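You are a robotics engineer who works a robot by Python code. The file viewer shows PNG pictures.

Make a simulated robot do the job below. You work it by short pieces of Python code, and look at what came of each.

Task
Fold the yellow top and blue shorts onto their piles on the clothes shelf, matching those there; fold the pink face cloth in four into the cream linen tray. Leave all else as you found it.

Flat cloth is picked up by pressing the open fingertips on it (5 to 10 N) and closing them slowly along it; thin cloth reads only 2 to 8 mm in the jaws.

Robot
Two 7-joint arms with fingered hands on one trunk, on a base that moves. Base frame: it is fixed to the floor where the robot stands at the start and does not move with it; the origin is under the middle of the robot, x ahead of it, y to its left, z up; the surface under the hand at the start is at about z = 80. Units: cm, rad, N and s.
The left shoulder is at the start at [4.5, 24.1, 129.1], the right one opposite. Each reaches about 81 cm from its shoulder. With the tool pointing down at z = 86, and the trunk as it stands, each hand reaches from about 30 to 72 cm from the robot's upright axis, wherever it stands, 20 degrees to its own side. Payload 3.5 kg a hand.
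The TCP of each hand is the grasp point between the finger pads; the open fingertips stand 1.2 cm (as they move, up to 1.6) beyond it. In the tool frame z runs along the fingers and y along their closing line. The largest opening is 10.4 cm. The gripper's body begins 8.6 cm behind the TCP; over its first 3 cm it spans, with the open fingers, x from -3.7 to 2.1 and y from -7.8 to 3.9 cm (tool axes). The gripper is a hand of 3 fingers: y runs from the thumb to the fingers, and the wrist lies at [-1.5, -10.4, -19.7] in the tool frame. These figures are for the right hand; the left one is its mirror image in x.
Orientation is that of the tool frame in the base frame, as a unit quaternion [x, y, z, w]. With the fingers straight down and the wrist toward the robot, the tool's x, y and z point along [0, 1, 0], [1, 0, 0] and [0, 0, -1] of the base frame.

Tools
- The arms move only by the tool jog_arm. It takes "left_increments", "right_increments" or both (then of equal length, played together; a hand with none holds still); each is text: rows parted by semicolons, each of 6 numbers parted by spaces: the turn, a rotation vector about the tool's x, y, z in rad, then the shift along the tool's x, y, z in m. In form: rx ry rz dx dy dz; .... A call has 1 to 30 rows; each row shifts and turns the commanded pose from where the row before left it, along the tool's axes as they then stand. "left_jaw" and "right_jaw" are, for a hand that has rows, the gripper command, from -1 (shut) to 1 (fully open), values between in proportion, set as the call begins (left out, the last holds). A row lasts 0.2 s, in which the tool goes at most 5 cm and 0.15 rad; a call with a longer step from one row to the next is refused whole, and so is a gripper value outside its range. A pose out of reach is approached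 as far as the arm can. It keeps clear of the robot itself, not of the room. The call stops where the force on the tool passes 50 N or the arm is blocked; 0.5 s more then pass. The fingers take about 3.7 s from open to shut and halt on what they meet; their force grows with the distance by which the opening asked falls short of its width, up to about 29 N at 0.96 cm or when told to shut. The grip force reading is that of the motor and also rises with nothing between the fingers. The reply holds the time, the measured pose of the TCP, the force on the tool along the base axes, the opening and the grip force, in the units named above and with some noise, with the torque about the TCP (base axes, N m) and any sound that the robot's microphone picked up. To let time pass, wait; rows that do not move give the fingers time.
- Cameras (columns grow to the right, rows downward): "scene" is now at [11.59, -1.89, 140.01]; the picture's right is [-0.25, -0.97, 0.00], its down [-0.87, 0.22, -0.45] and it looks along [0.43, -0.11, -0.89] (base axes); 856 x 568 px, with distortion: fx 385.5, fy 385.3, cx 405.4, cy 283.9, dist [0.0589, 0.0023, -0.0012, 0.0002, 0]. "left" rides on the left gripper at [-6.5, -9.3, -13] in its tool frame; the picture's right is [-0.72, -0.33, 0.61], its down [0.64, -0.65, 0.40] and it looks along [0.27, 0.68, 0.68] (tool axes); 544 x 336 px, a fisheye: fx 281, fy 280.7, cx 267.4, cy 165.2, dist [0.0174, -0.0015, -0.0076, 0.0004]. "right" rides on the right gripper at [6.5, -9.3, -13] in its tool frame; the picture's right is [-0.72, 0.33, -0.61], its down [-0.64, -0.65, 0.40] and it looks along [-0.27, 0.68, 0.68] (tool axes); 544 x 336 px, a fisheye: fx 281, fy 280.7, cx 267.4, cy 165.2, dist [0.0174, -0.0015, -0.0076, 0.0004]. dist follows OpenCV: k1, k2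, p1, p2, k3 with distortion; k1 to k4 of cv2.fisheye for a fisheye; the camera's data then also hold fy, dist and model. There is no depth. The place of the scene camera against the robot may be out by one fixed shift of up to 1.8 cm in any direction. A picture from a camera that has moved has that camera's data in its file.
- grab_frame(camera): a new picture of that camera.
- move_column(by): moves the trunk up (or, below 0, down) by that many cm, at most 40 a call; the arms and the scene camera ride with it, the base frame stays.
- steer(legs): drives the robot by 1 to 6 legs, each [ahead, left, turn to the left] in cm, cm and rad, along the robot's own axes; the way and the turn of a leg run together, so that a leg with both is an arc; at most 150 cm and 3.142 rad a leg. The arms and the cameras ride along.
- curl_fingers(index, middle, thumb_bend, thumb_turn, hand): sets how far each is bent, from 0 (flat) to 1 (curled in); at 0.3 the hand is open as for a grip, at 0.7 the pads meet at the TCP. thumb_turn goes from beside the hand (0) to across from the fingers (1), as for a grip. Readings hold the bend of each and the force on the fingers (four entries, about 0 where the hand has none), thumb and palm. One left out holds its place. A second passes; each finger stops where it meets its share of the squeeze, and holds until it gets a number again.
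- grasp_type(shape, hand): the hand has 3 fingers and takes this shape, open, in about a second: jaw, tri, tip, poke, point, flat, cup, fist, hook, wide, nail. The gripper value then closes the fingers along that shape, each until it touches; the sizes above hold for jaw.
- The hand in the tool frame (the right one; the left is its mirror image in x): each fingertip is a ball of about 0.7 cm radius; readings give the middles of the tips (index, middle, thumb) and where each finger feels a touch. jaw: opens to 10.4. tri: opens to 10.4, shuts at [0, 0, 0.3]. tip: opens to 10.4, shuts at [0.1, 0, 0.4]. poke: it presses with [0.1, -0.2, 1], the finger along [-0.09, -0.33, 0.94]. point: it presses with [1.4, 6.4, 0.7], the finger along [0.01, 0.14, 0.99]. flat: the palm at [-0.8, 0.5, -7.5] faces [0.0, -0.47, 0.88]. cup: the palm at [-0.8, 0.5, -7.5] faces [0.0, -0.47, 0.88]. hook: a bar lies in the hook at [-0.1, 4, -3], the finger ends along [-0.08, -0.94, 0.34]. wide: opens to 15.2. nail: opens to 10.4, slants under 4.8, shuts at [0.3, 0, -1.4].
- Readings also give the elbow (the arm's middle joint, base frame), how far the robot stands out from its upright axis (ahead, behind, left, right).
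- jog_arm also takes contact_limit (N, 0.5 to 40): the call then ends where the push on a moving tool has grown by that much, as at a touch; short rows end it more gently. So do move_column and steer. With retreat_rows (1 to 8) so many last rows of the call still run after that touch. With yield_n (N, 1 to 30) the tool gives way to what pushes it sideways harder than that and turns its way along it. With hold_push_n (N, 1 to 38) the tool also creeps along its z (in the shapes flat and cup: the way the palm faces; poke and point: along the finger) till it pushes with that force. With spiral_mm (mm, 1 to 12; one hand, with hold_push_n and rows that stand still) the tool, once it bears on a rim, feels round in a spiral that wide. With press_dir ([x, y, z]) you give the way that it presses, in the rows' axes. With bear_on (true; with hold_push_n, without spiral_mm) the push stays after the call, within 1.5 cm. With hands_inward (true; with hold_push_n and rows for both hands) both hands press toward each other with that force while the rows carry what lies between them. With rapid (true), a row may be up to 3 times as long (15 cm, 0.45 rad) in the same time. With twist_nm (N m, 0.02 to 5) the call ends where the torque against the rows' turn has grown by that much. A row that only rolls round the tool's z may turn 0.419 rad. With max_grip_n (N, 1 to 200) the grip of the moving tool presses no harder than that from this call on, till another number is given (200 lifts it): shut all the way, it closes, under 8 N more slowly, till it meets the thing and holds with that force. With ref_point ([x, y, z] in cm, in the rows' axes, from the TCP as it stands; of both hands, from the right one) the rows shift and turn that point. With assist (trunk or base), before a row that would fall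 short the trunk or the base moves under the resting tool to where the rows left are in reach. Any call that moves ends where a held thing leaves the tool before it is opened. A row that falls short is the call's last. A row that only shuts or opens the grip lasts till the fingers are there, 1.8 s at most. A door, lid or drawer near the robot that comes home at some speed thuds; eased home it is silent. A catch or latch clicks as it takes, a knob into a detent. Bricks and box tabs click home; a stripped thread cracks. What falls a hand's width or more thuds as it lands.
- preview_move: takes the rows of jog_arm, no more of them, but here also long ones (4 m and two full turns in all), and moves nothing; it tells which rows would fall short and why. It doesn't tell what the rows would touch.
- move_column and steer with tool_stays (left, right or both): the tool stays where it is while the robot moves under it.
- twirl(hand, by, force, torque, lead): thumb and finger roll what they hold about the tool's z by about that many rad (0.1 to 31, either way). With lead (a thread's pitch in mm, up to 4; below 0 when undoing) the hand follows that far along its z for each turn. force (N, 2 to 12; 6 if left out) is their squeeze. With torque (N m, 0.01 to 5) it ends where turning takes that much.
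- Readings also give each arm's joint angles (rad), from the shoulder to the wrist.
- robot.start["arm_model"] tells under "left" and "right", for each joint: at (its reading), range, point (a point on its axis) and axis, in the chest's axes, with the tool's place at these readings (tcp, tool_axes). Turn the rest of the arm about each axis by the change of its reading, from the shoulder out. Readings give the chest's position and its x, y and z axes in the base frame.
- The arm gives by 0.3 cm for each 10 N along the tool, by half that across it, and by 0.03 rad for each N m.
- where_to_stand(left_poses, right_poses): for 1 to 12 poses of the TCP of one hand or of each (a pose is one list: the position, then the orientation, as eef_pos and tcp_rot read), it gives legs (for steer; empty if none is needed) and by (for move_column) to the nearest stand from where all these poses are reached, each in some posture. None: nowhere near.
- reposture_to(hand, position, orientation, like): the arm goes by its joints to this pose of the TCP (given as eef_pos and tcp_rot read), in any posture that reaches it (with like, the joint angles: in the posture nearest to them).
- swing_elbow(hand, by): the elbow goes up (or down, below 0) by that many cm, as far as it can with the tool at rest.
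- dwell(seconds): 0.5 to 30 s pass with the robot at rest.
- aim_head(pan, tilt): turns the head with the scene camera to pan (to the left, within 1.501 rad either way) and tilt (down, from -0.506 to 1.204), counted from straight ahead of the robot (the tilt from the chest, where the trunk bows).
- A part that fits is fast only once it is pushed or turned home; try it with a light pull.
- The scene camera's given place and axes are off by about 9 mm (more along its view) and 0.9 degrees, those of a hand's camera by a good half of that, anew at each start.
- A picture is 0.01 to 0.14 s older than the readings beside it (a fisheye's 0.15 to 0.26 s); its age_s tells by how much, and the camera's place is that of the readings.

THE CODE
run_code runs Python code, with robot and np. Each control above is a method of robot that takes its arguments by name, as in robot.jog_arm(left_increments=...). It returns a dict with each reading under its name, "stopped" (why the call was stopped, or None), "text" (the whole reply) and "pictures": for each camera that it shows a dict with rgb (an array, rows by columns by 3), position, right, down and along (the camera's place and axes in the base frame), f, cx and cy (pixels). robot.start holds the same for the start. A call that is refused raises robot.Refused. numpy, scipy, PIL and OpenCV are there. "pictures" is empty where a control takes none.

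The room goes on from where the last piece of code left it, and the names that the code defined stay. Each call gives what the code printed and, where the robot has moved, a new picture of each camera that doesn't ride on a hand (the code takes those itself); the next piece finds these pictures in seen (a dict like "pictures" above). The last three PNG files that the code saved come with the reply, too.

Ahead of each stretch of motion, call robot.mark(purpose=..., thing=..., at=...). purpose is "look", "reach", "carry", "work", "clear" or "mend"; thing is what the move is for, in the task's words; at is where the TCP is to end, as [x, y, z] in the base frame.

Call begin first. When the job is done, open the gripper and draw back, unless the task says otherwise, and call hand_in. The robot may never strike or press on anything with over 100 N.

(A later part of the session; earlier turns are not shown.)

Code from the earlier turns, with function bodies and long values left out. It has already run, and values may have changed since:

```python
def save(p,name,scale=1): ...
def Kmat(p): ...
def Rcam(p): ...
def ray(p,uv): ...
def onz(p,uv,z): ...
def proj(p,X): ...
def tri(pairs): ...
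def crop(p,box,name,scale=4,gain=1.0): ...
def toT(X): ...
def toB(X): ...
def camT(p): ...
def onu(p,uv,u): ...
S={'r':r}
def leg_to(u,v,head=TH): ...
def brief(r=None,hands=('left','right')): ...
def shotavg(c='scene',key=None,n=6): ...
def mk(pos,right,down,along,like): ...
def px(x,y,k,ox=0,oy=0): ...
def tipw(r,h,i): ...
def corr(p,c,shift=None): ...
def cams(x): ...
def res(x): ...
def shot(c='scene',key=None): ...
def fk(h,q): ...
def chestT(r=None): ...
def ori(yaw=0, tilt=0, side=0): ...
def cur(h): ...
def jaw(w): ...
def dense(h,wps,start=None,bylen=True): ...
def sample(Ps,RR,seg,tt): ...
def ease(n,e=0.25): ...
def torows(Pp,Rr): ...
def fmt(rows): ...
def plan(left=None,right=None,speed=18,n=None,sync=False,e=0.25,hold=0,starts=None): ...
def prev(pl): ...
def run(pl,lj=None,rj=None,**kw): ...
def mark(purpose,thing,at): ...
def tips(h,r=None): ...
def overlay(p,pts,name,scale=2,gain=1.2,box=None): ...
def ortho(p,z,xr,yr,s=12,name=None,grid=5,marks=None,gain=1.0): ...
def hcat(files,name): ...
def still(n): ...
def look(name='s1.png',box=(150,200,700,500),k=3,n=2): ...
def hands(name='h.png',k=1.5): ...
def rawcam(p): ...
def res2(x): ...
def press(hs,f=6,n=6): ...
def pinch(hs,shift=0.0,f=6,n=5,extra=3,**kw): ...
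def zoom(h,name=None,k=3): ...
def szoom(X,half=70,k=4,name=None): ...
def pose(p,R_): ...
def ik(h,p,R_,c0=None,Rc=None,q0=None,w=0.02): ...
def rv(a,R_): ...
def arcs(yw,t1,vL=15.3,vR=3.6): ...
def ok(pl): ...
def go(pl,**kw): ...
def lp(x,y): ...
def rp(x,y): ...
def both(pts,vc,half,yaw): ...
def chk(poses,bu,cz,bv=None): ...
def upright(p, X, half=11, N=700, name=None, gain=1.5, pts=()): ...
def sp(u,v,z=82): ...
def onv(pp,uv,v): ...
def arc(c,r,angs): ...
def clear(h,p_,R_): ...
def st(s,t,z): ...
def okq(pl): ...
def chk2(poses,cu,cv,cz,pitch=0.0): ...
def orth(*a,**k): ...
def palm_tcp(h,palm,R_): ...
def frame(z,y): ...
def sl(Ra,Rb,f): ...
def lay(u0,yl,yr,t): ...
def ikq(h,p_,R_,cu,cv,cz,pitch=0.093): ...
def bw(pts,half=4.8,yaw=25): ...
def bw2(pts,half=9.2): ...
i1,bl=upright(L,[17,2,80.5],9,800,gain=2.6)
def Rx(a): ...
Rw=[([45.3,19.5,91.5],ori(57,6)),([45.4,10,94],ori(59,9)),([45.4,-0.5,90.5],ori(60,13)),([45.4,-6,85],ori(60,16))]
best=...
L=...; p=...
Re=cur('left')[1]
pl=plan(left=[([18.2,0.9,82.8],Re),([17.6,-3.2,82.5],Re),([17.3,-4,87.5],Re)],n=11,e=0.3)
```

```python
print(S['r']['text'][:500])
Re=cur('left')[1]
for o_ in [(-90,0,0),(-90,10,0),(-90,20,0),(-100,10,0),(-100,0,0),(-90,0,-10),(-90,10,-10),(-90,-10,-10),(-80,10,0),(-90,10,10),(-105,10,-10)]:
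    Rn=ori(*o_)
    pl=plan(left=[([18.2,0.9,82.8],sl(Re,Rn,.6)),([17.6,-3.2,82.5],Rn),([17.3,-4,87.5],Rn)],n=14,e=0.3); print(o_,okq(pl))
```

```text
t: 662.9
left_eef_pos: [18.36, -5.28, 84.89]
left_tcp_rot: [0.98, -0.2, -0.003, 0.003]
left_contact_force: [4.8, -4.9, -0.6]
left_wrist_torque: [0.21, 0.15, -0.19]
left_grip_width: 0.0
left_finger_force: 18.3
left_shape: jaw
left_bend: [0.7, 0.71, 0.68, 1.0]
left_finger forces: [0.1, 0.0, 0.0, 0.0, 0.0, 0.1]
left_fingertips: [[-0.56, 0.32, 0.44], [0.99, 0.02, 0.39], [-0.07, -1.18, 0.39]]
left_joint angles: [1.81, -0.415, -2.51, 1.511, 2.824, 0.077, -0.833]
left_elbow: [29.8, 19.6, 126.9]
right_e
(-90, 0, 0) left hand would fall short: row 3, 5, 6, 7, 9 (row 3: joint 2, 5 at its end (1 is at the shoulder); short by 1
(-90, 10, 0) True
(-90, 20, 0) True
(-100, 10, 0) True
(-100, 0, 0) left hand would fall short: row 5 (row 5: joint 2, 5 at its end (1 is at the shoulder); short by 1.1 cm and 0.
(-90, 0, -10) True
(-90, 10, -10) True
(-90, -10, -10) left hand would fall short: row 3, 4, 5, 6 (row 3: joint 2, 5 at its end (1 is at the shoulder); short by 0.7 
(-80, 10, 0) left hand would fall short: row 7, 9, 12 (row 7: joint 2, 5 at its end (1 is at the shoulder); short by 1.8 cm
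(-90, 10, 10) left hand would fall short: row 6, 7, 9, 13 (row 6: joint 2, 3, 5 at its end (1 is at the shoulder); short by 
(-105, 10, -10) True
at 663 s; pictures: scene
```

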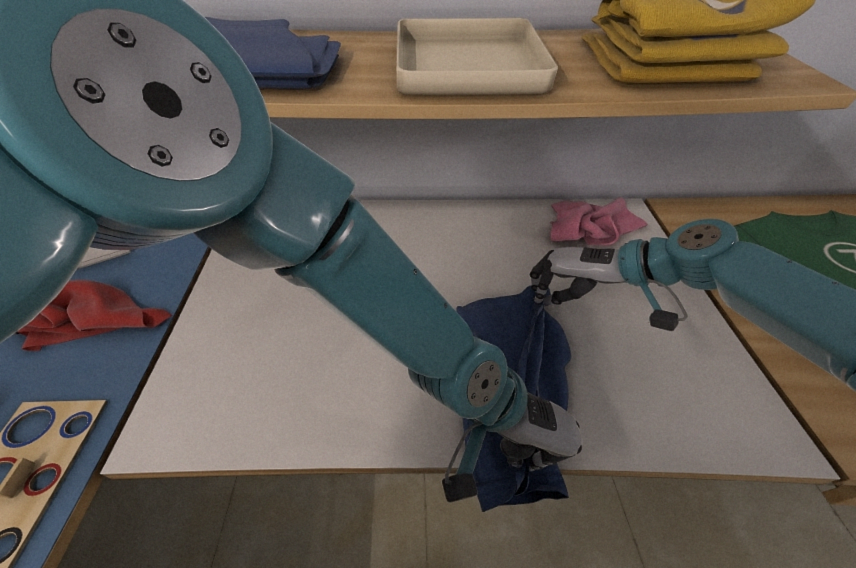

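```python
Rn=ori(-92,10,-3)
pl=plan(left=[([18.2,0.9,82.8],sl(Re,Rn,.7))],right=[([45.2,-7.2,83.0],ori(60,16))],n=5)
go(pl); brief()
mark('clear','blue shorts',[17,-3,88])
pl=plan(left=[([18.0,0.3,82.6],Rn),([17.6,-3.2,82.5],Rn),([17.3,-3.5,87.5],ori(-92,14,-3))],n=11,e=0.3); print(okq(pl))
go(pl,lj=jaw(2.6)); brief(); print(np.round(S['r']['left_joint angles'],2))
p=shotavg('scene','cur',6)
L=shotavg('left','L',4); i1,bl=upright(L,[18,2,81],10,800,gain=2.6)
hcat([orth(p,81,(10,50),(-15,25),s=20,gain=2.2),i1],'o.png')
```

```text
t 664.4 stopped: None
left pos [18.46  0.82 82.91] y [-0.03 -0.99  0.12] z [-0.04 -0.12 -0.99] F [ 6.81 -2.76 -0.1 ] w 0.0 gf 18.4 elbow [ 20.89  32.5  121.7 ]
right pos [45.   -7.21 82.94] y [0.48 0.84 0.27] z [ 0.14  0.24 -0.96] F [-5.09  1.   -1.1 ] w 0.0 gf 14.5 elbow [ 12.52 -20.87 108.9 ]
base [-12.43  19.16] -0.003 chest [ -9.2   19.34 125.47] travel [-34.9, 40.5] head [0.0, 0.867]
True
t 667.4 stopped: None
left pos [17.06 -3.43 87.39] y [-0.03 -0.97  0.25] z [-0.06 -0.24 -0.97] F [ 0.67 -0.04 -0.7 ] w 2.73 gf 0.0 elbow [ 20.98  32.54 122.1 ]
right pos [45.17 -7.21 83.02] y [0.48 0.83 0.27] z [ 0.14  0.24 -0.96] F [-0.74 -0.31 -1.2 ] w 0.0 gf 14.7 elbow [ 12.61 -20.83 109.  ]
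base [-12.43  19.16] -0.003 chest [ -9.2   19.31 125.47] travel [-34.9, 40.5] head [0.0, 0.867]
[ 1.62 -0.29 -2.31  1.45  2.62  0.08 -0.88]
at 667 s; pictures: scene, o.png
```

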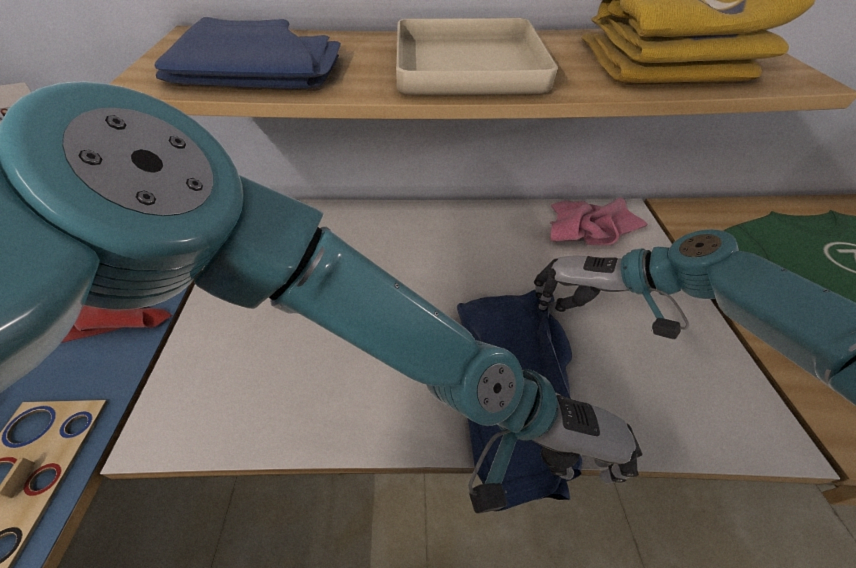

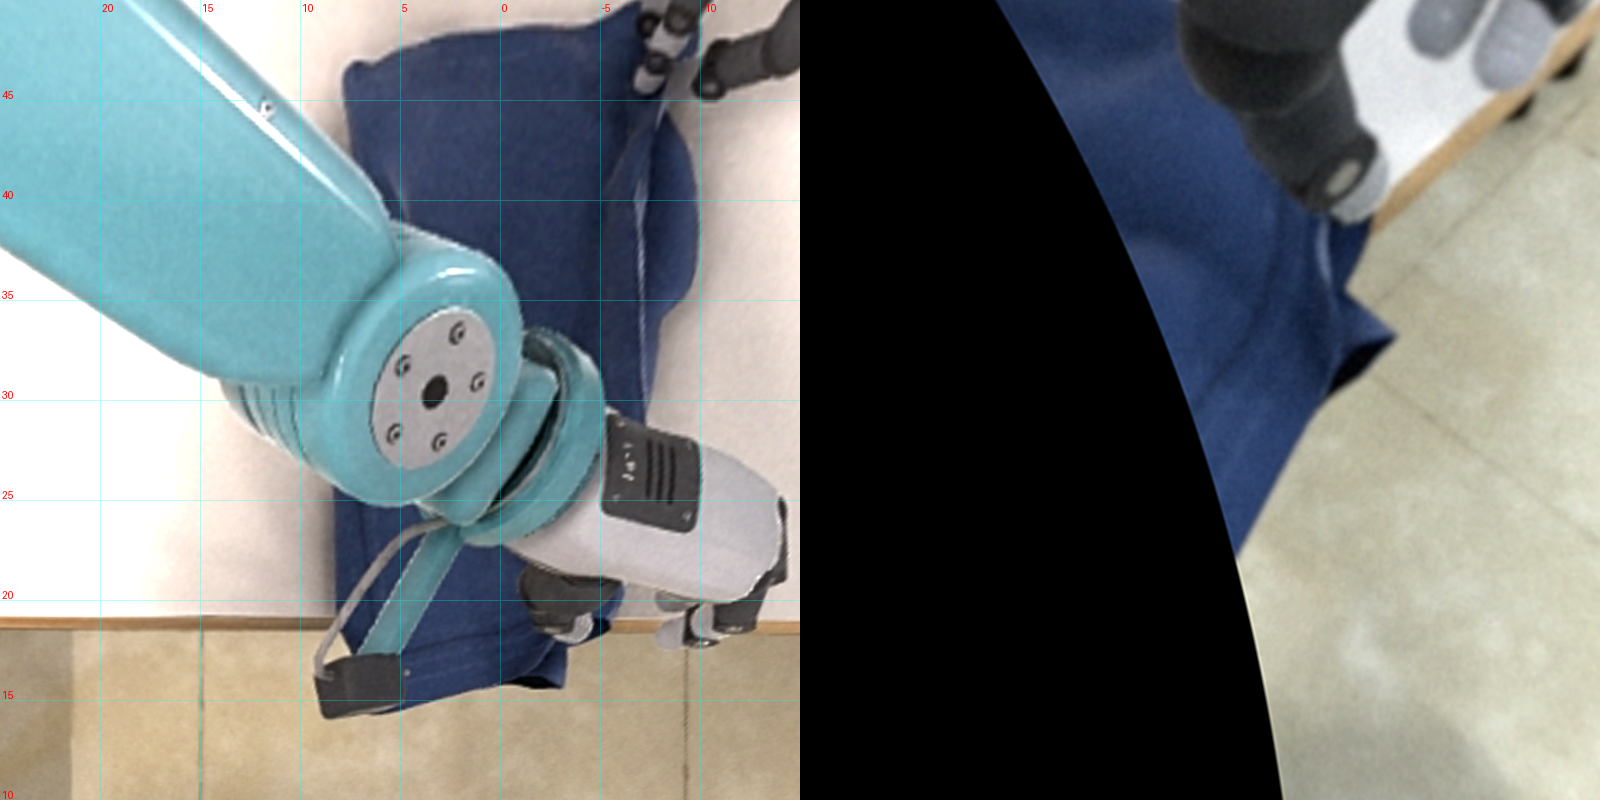

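```python
c0,Rc=chestT(); qL=np.array(S['r']['left_joint angles'])
tgt=[19,25,88]; Rt=ori(-45,35)
q1,e,pts=ik('left',tgt,Rt,q0=[0.2,0.5,-0.6,1.9,0.3,-0.4,0.0]); print(q1.round(2),e)
for f in np.linspace(0,1,9):
    q=qL+(q1-qL)*f; a_,b_,pp,_=fk('left',q); X=Rc@a_+c0; Rw_=Rc@b_
    print(round(f,2),X.round(1),'z',Rw_[:,2].round(2),'cam',(X+Rw_@[-6.5,-9.3,-13]).round(1),'wrist',(X+Rw_@[1.5,-10.4,-19.7]).round(1))
pl=plan(left=[([18,10,90],ori(-70,25)),(tgt,Rt)],speed=15); print(okq(pl))
```

```text
[-0.28  0.61 -0.58  2.25  0.24 -0.33  0.02] 1.4511021338017937e-05
0.0 [17.2 -3.4 87.4] z [-0.06 -0.24 -0.97] cam [11.8  9.1 98. ] wrist [ 20.2  11.4 103.8]
0.12 [ 8.4 -6.1 90.7] z [-0.29 -0.41 -0.86] cam [ 6.1  8.6 99.5] wrist [ 15.7  11.1 102.9]
0.25 [ 4.5 -7.4 95.9] z [-0.39 -0.58 -0.71] cam [  3.3   8.9 101.6] wrist [ 13.2  11.9 103.1]
0.38 [  5.   -6.9 100.1] z [-0.38 -0.72 -0.57] cam [  2.7  10.  103.1] wrist [ 12.4  14.  103.2]
0.5 [  8.4  -4.4 101.7] z [-0.27 -0.83 -0.49] cam [  3.4  12.  103.1] wrist [ 12.3  17.5 102.6]
0.62 [ 12.7   0.1 100.2] z [-0.09 -0.87 -0.49] cam [  4.5  15.2 101.6] wrist [ 12.1  22.4 101.1]
0.75 [16.5  6.6 96.4] z [ 0.11 -0.81 -0.57] cam [ 5.1 19.4 98.9] wrist [11.  28.1 99.4]
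0.88 [18.6 15.2 91.8] z [ 0.28 -0.65 -0.7 ] cam [ 4.9 24.8 95.8] wrist [ 8.9 34.2 98.2]
1.0 [19. 25. 88.] z [ 0.41 -0.41 -0.82] cam [ 3.7 31.1 93.3] wrist [ 6.  40.1 98.2]
True
at 667 s; pictures: scene
```

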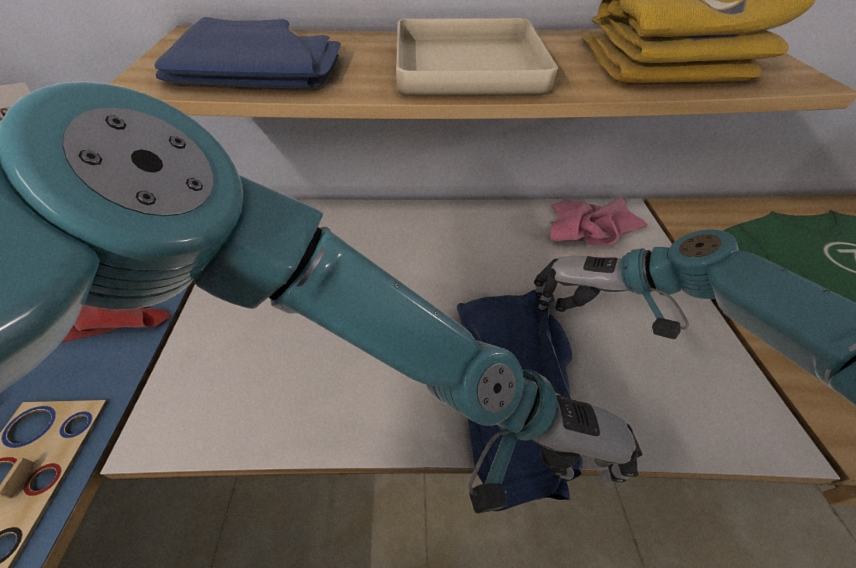

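```python
mark('reach','blue shorts',[18.5,6,81.8])
tgt=[19.5,26,86.5]; Rt=ori(-42,38)
q1,e,pts=ik('left',tgt,Rt,q0=[0.2,0.5,-0.6,1.9,0.3,-0.4,0.0])
ps=pose(tgt,Rt)
S['r']=robot.reposture_to(hand='left',position=ps[:3],orientation=ps[3:],like=[float(x) for x in q1]); brief(); print(np.round(S['r']['left_joint angles'],2))
S['r']=robot.steer(legs=[leg_to(-17,4)],tool_stays='right'); brief()
p=shotavg('scene','cur',6)
L=shotavg('left','L',4); i1,bl=upright(L,[18,2,81],10,800,gain=2.6)
hcat([orth(p,81,(10,52),(-15,20),s=20,gain=2.2),i1],'o.png')
```

```text
t 671.4 stopped: None
left pos [19.49 26.   86.44] y [ 0.59 -0.53  0.61] z [ 0.45 -0.41 -0.79] F [-1.29 -0.55  0.3 ] w 2.73 gf 0.0 elbow [-15.48  58.7  100.6 ]
right pos [45.18 -7.19 83.02] y [0.48 0.83 0.27] z [ 0.14  0.24 -0.96] F [-1.59 -0.35 -1.1 ] w 0.0 gf 15.4 elbow [ 12.57 -20.74 109.  ]
base [-12.43  19.16] -0.003 chest [ -9.2   19.32 125.5 ] travel [-34.9, 40.5] head [0.0, 0.867]
[-0.33  0.58 -0.55  2.16  0.24 -0.19 -0.01]
t 675.4 stopped: None
left pos [15.04 11.06 86.46] y [ 0.59 -0.53  0.61] z [ 0.46 -0.41 -0.79] F [-1.04 -0.11  0.3 ] w 2.73 gf 0.1 elbow [-19.93  43.8  100.6 ]
right pos [45.22 -7.13 83.01] y [0.48 0.83 0.27] z [ 0.14  0.24 -0.96] F [-1.26 -0.1  -2.  ] w 0.0 gf 14.8 elbow [ 12.95 -26.01 108.8 ]
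base [-16.81   4.64] 0.0 chest [-13.64   4.33 125.51] travel [-34.9, 40.5] head [0.0, 0.867]
at 675 s; pictures: scene, o.png
```

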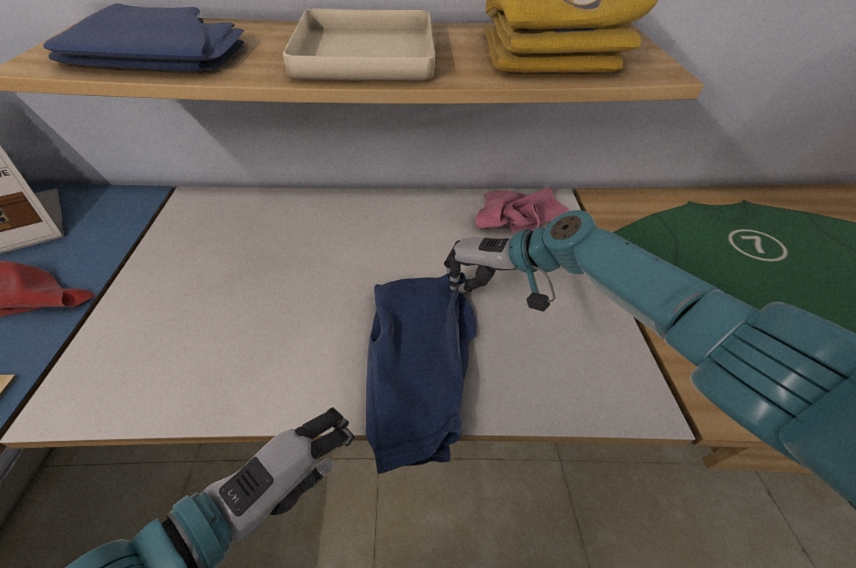

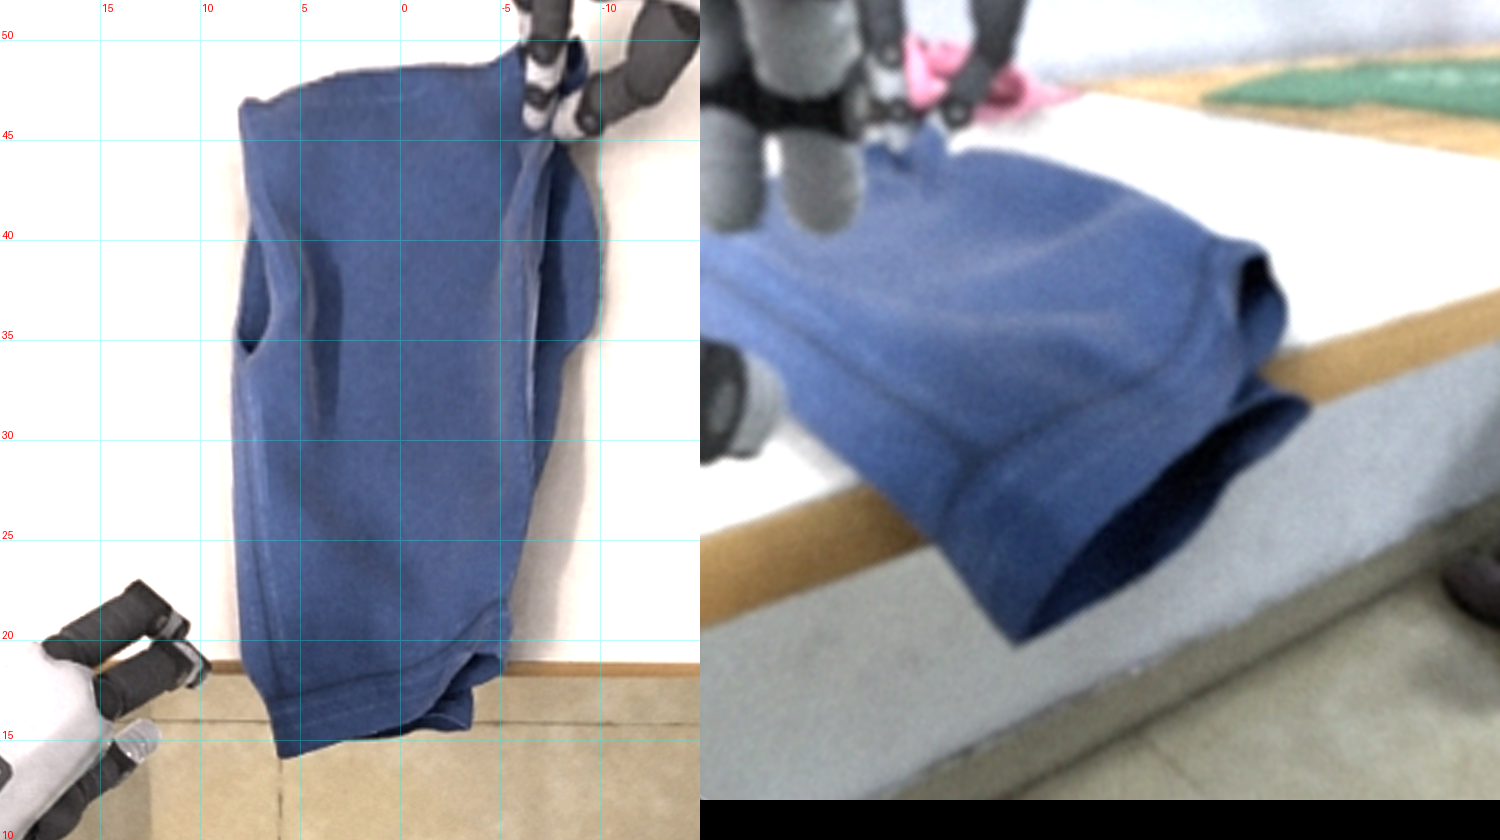

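```python
print('end',tri([(p,(378,473)),(L,bl(318,645))]),'A',tri([(p,(450,461)),(L,bl(610,407))]))
RO=ori(-45,48)
pl=plan(left=[([16.8,11,83],ori(-44,45)),([18.4,8.3,81.2],RO),([19.6,4.2,81.2],RO)],speed=8,e=0.3)
print(okq(pl))
go(pl,lj=jaw(6.0)); brief(hands=('left',)); print(tips('left').round(2))
L=shotavg('left','L',4);p=shotavg('scene','cur',4)
i1,bl=upright(L,[18,3,80.5],9,750,gain=2.6)
i0,bs=upright(p,[18,3,80.5],9,750,gain=2.4)
hcat([i0,i1],'o.png')
```

```text
end (array([15.25,  6.28, 77.11]), [0.09, 0.09]) A (array([15.91, -3.65, 80.01]), [0.09, 0.09])
True
t 677.9 stopped: None
left pos [19.62  4.23 81.16] y [ 0.48 -0.48  0.74] z [ 0.52 -0.52 -0.67] F [-0.56  0.3   1.2 ] w 5.89 gf 0.1 elbow [-13.4   38.62  96.9 ]
base [-16.81   4.64] 0.0 chest [-13.65   4.34 125.51] travel [-34.9, 40.5] head [0.0, 0.867]
[[21.16  1.83 83.61]
 [22.38  3.02 83.53]
 [17.92  5.84 78.2 ]]
at 678 s; pictures: scene, o.png
```

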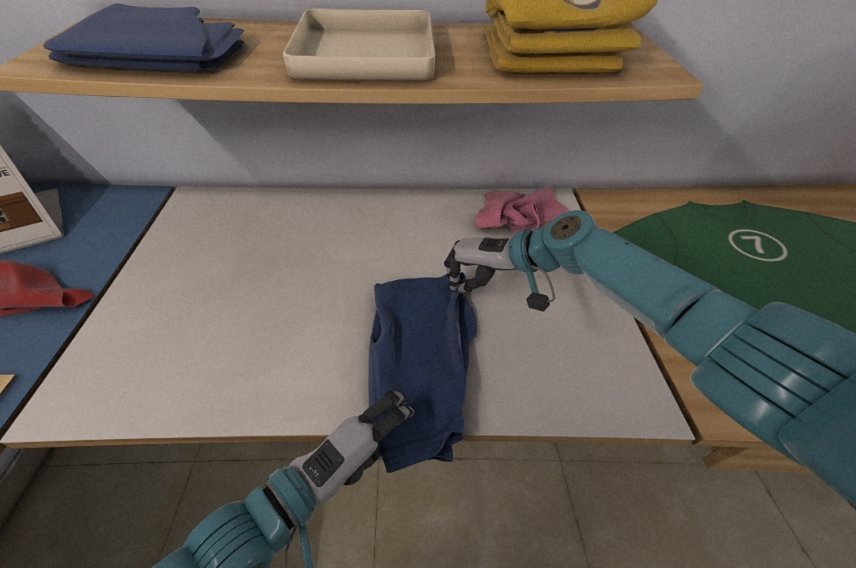

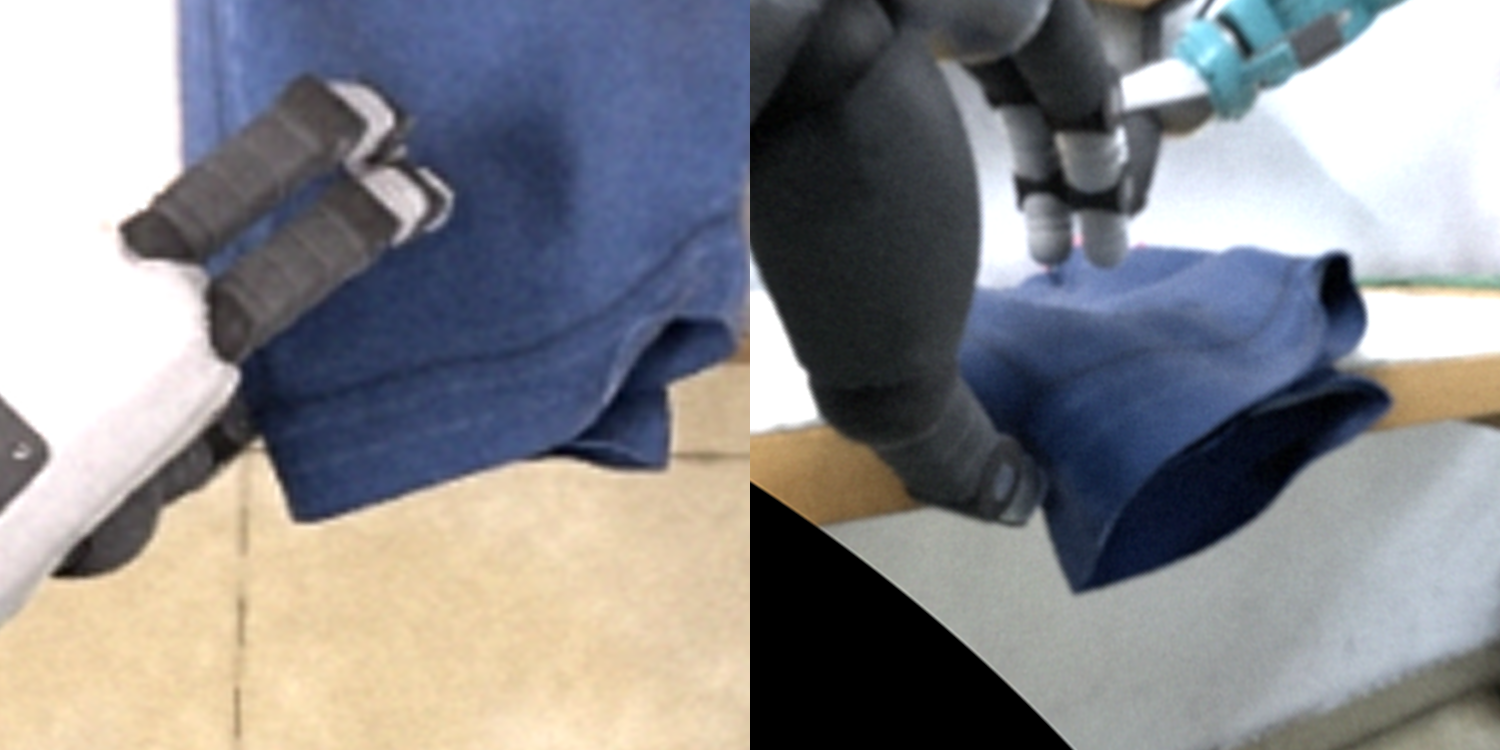

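```python
go(plan(left=[([19.9,4.0,80.3],RO),([20.1,2.6,80.2],RO)],n=5),lj=jaw(7.5)); print(tips('left').round(2)); brief(hands=('left',))
L=shotavg('left','L',3); i0,bl=upright(L,[18,3,80.5],9,750,gain=2.6)
def lin(h,pts,ns,R_=None):
    # straight segments with given row counts, fixed orientation
    p0,R0_=cur(h); rows=[]
    for q,n in zip(pts,ns):
        d=R0_.T@(np.array(q,float)-p0)/100/n; rows+=[[0,0,0,*d]]*n; p0=np.array(q,float)
    return np.array(rows)
pl={'left':lin('left',[[18.95,3.75,82.45],[19.6,4.25,82.3],[19.6,4.25,82.3]],[9,4,4])}
go(pl,lj=-1,max_grip_n=20); brief(hands=('left',)); print(tips('left').round(2))
L=shotavg('left','L',4);p=shotavg('scene','cur',4)
i1,bl=upright(L,[18,2,81],9,750,gain=2.6)
hcat([i0,i1],'h.png')
upright(p,[18,2,81],9,750,gain=2.4,name='o.png')
```

```text
[[21.94 -0.14 83.28]
 [23.17  1.04 83.22]
 [18.11  4.51 76.67]]
t 679.4 stopped: None
left pos [20.06  2.58 80.22] y [ 0.48 -0.47  0.74] z [ 0.52 -0.53 -0.67] F [-0.88  0.28  0.5 ] w 7.29 gf 0.0 elbow [-12.7   36.97  96.3 ]
base [-16.81   4.64] 0.0 chest [-13.66   4.33 125.51] travel [-34.9, 40.5] head [0.0, 0.867]
t 683.1 stopped: None
left pos [19.61  4.19 82.41] y [ 0.47 -0.47  0.75] z [ 0.52 -0.53 -0.67] F [-1.04 -0.11  0.6 ] w 0.0 gf 19.7 elbow [-13.74  38.92  97.  ]
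base [-16.81   4.64] 0.0 chest [-13.65   4.34 125.51] travel [-34.9, 40.5] head [0.0, 0.867]
[[19.42  3.38 82.25]
 [20.47  4.35 82.21]
 [19.05  4.48 81.09]]
at 683 s; pictures: scene, h.png, o.png
```

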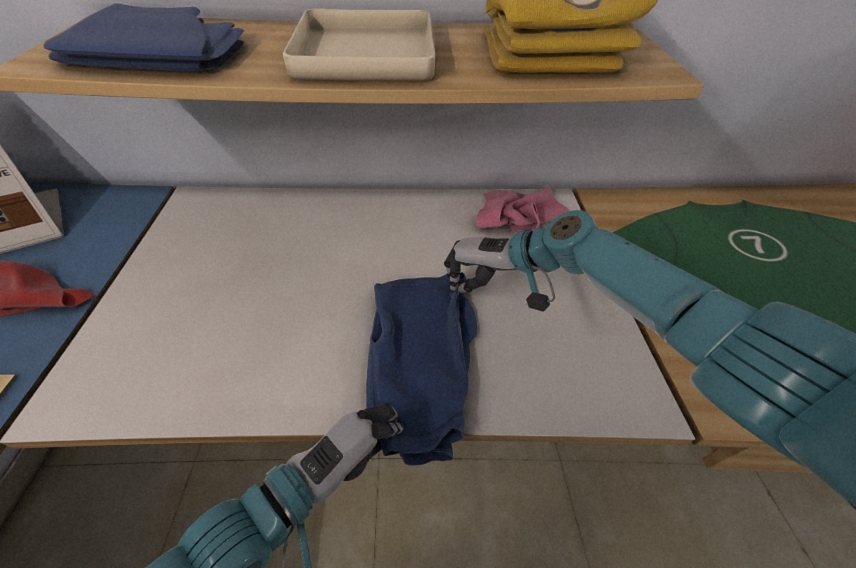

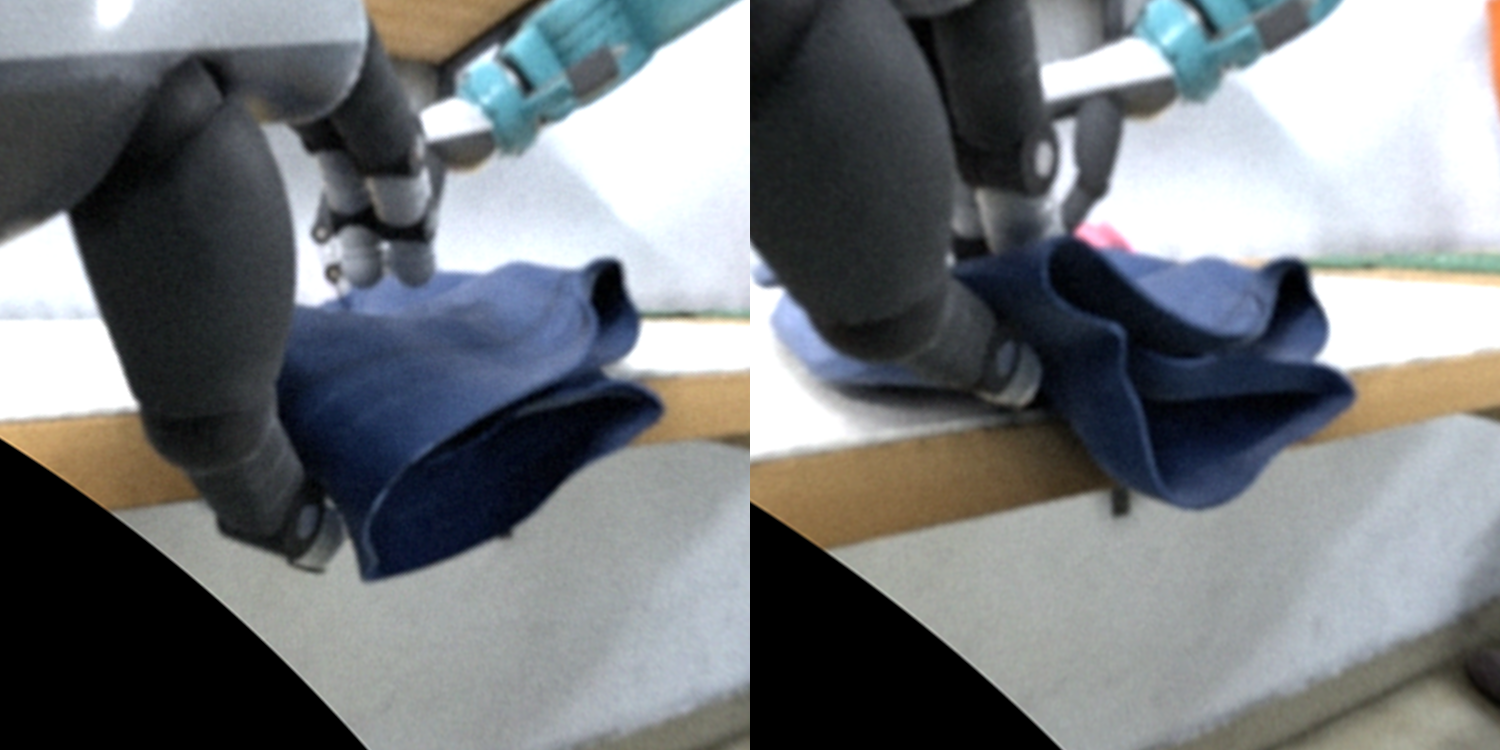

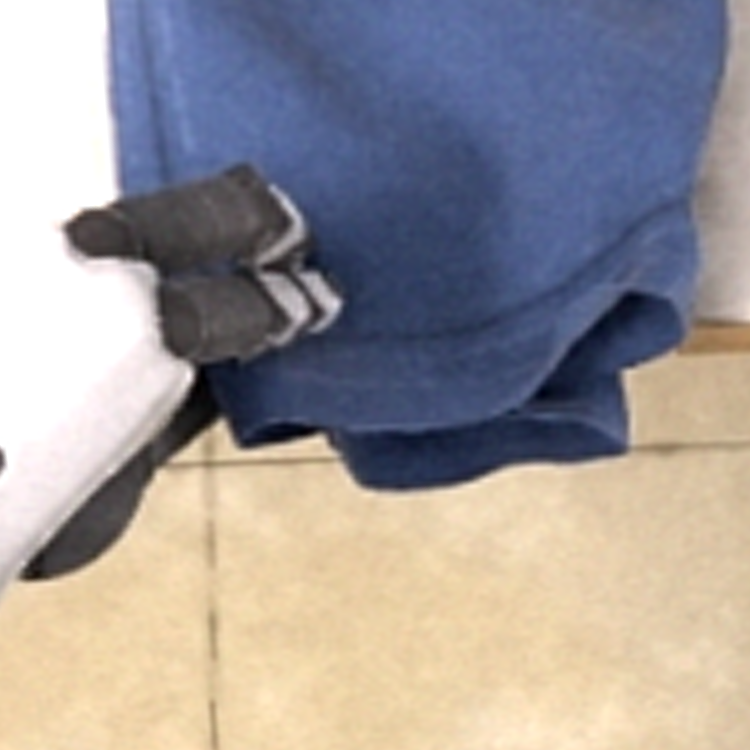

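```python
mark('clear','blue shorts',[44,-12,88])
Rr=ori(60,16)
pl=plan(right=[([45.2,-8.2,82.8],Rr),([45.3,-11.6,82.8],Rr),([44,-12.5,87],Rr)],n=11,e=0.3)
go(pl,rj=jaw(2.4))
mark('reach','blue shorts',[18.5,-2,82])
RO2=ori(28,48)
pl=plan(right=[([30,-13,90],ori(48,25)),([17,-11,87],ori(34,42)),([13.5,-7,82.5],RO2)],left=[([19.2,4.6,82.4],RO),([18.2,5.4,82.4],RO),([17.6,5.8,82.4],RO)],speed=15,sync=True); print(okq(pl))
go(pl,rj=jaw(7.0)); brief(); print(np.round(S['r']['right_joint angles'],2))
p=shotavg('scene','cur',6)
L=shotavg('left','L',4); i1,bl=upright(L,[17,0,81],9,700,gain=2.6)
R_=shotavg('right','R',4); i2,br=upright(R_,[17,0,81],9,700,gain=2.6)
hcat([i1,i2],'h.png')
ortho(p,81,(10,52),(-15,20),s=20,gain=2.2,name='o.png')
```

```text
True
t 689.5 stopped: None
left pos [17.64  5.8  82.37] y [ 0.48 -0.47  0.74] z [ 0.52 -0.53 -0.67] F [-0.97 -0.52  0.  ] w 0.0 gf 20.1 elbow [-15.44  40.37  97.8 ]
right pos [13.44 -7.02 82.51] y [0.59 0.31 0.74] z [ 0.65  0.35 -0.67] F [-0.87 -1.02  0.7 ] w 7.14 gf 0.1 elbow [-26.22 -30.95 101.3 ]
base [-16.81   4.64] 0.0 chest [-13.65   4.35 125.52] travel [-34.9, 40.5] head [0.0, 0.867]
[-0.55  0.42 -0.4   1.92  0.22  0.31 -0.13]
at 690 s; pictures: scene, h.png, o.png
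```

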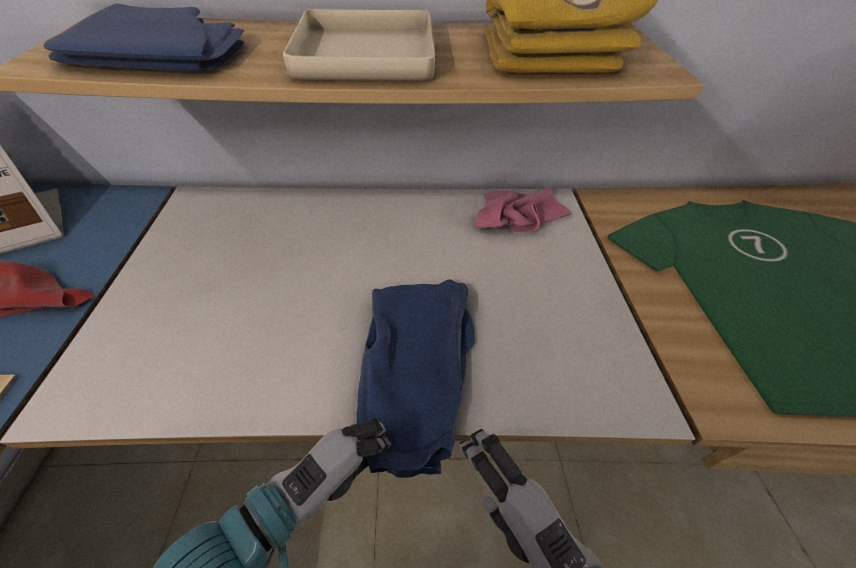

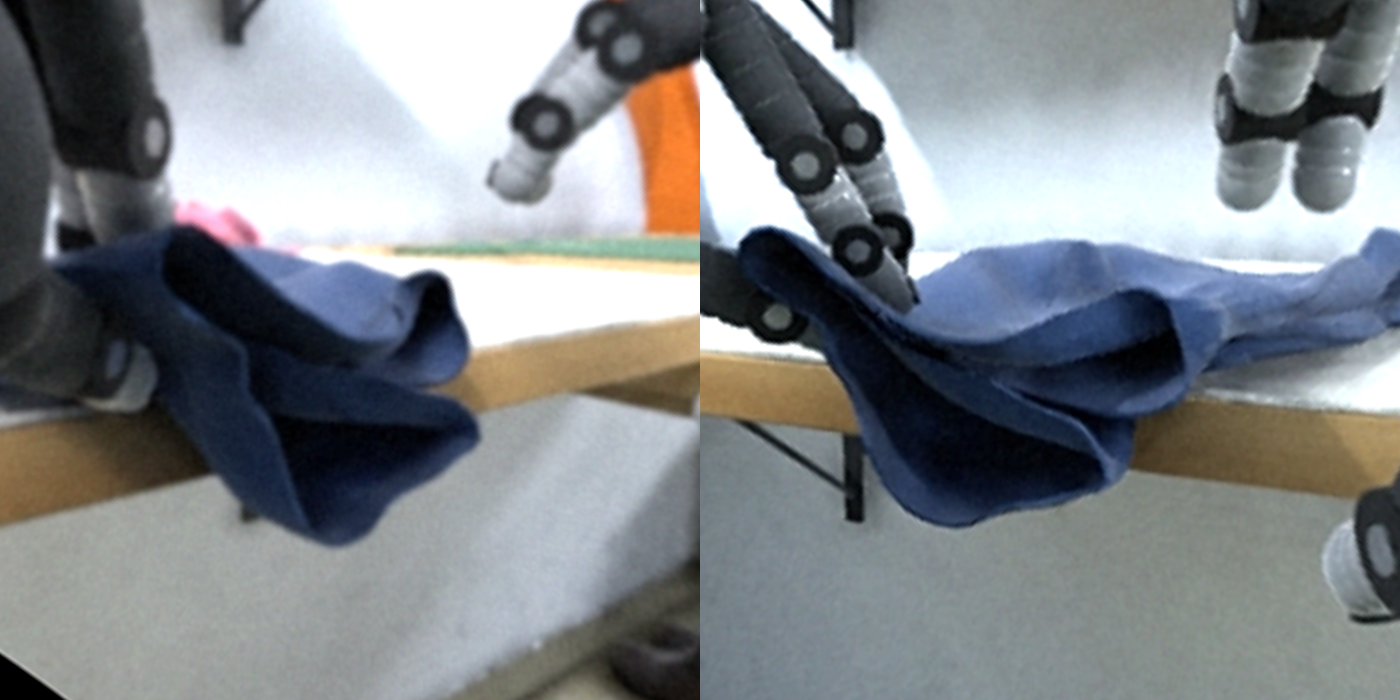

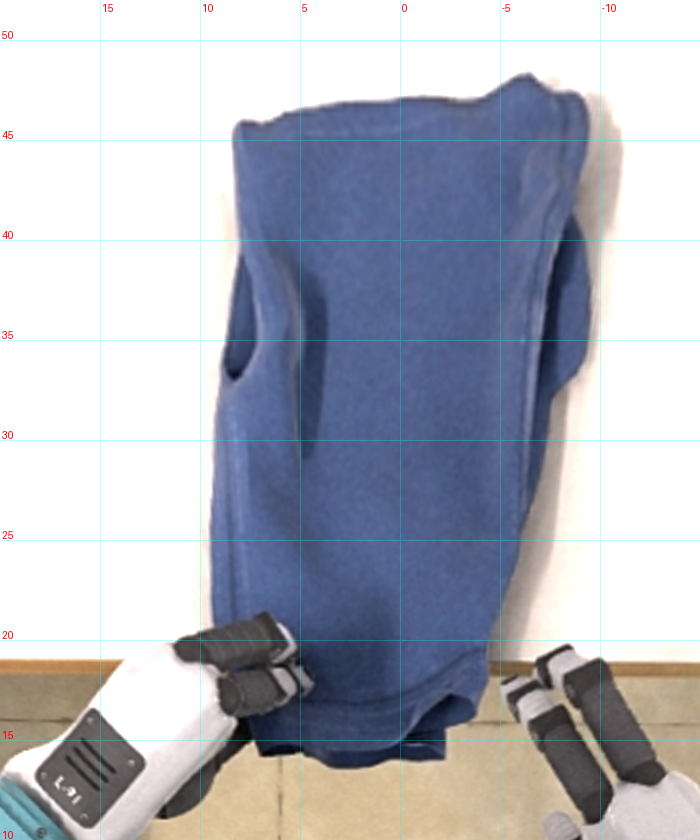

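```python
print('A',tri([(p,(441,473)),(L,bl(478,432)),(R_,br(412,480))]))
print('B top',tri([(L,bl(438,275)),(R_,br(445,293))]),'B side',tri([(p,(451,456)),(L,bl(466,360)),(R_,br(490,375))]))
print('low',tri([(L,bl(335,545)),(R_,br(255,525))]))
```

```text
A (array([14.73, -2.5 , 78.69]), [0.02, 0.19, 0.18])
B top (array([16.52, -2.66, 82.72]), [0.11, 0.11]) B side (array([16.38, -3.79, 80.55]), [0.09, 0.18, 0.18])
low (array([15.22,  1.85, 76.72]), [0.08, 0.08])
at 690 s; pictures: none, as the robot has not moved
```

```python
RO3=ori(35,62)
pl=plan(right=[([14.5,-6,80.3],ori(33,58)),([17.5,-2.8,80.0],RO3),([19.4,0.0,80.1],RO3)],speed=7,e=0.3); print(okq(pl))
go(pl,rj=jaw(8.2)); brief(hands=('right',)); print(tips('right').round(2))
L=shotavg('left','L',4); i1,bl=upright(L,[17,0,80],9,700,gain=2.6)
R_=shotavg('right','R',4); i2,br=upright(R_,[17,0,80],9,700,gain=2.6)
hcat([i1,i2],'h.png')
```

```text
True
t 692.5 stopped: None
right pos [19.47 -0.06 80.13] y [0.39 0.27 0.88] z [ 0.73  0.5  -0.47] F [-0.67 -0.72  0.6 ] w 8.31 gf 0.1 elbow [-16.74 -27.16  96.4 ]
base [-16.81   4.64] 0.0 chest [-13.64   4.33 125.52] travel [-34.9, 40.5] head [0.0, 0.867]
[[21.25  1.94 84.18]
 [22.19  0.47 84.14]
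 [17.77 -1.22 75.6 ]]
at 693 s; pictures: scene, h.png
```

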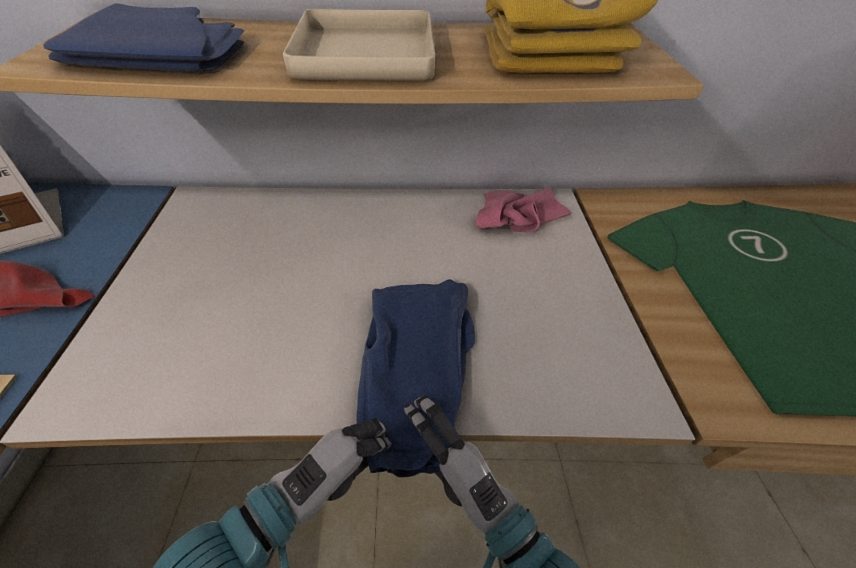

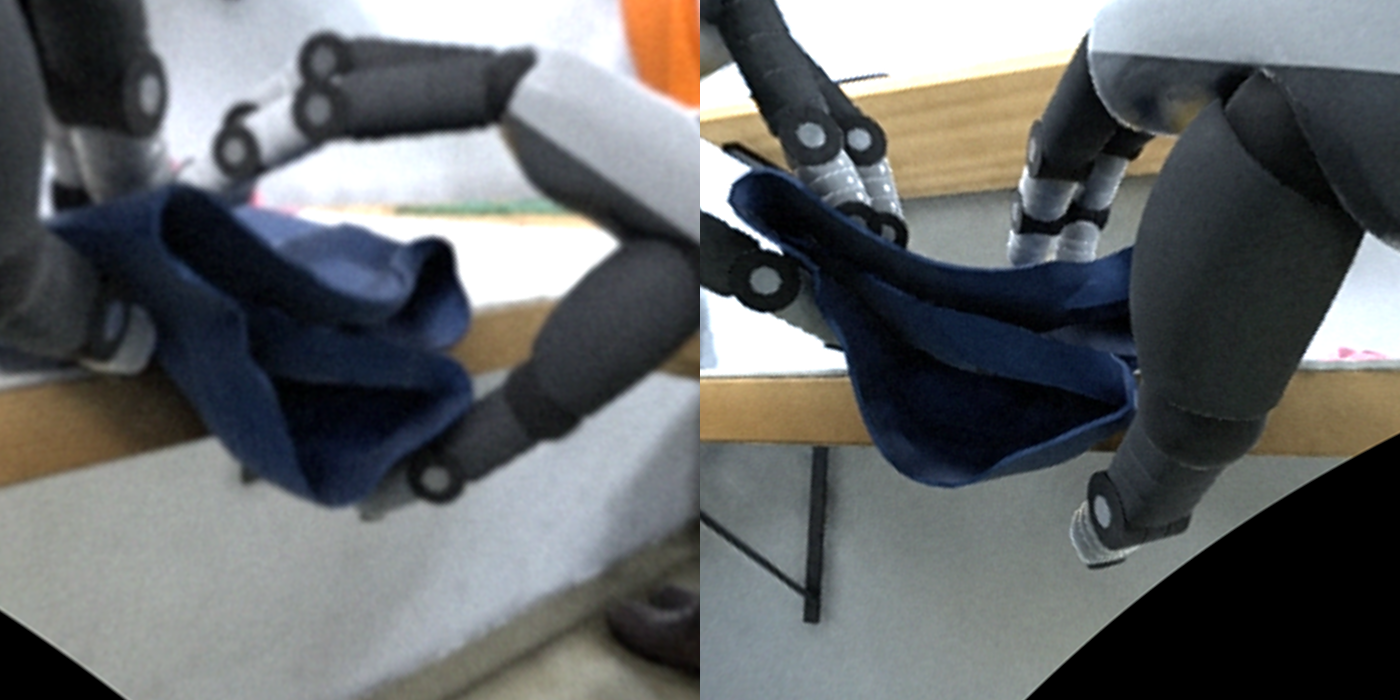

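```python
pl={'right':lin('right',[[18.4,-0.6,82.0],[18.4,-0.6,82.0]],[14,4])}
go(pl,rj=-1,max_grip_n=20); brief(); print(tips('right').round(2))
L=shotavg('left','L',4); i1,bl=upright(L,[17,1,81.5],8,700,gain=2.6)
R_=shotavg('right','R',4); i2,br=upright(R_,[17,1,81.5],8,700,gain=2.6)
hcat([i1,i2],'h.png')
p=shotavg('scene','cur',6)
ortho(p,81,(10,52),(-15,20),s=20,gain=2.2,name='o.png')
```

```text
t 696.2 stopped: None
left pos [17.64  5.79 82.37] y [ 0.48 -0.47  0.74] z [ 0.52 -0.53 -0.67] F [-0.35  0.07  0.3 ] w 0.0 gf 20.2 elbow [-15.44  40.37  97.8 ]
right pos [18.4  -0.61 81.99] y [0.39 0.27 0.88] z [ 0.73  0.5  -0.47] F [ 0.97 -0.24  0.9 ] w 0.0 gf 20.1 elbow [-18.34 -28.27  97.1 ]
base [-16.81   4.64] 0.0 chest [-13.64   4.33 125.52] travel [-34.9, 40.5] head [0.0, 0.867]
[[18.47  0.15 81.96]
 [19.24 -1.01 81.9 ]
 [18.1  -0.73 80.57]]
at 696 s; pictures: scene, h.png, o.png
```

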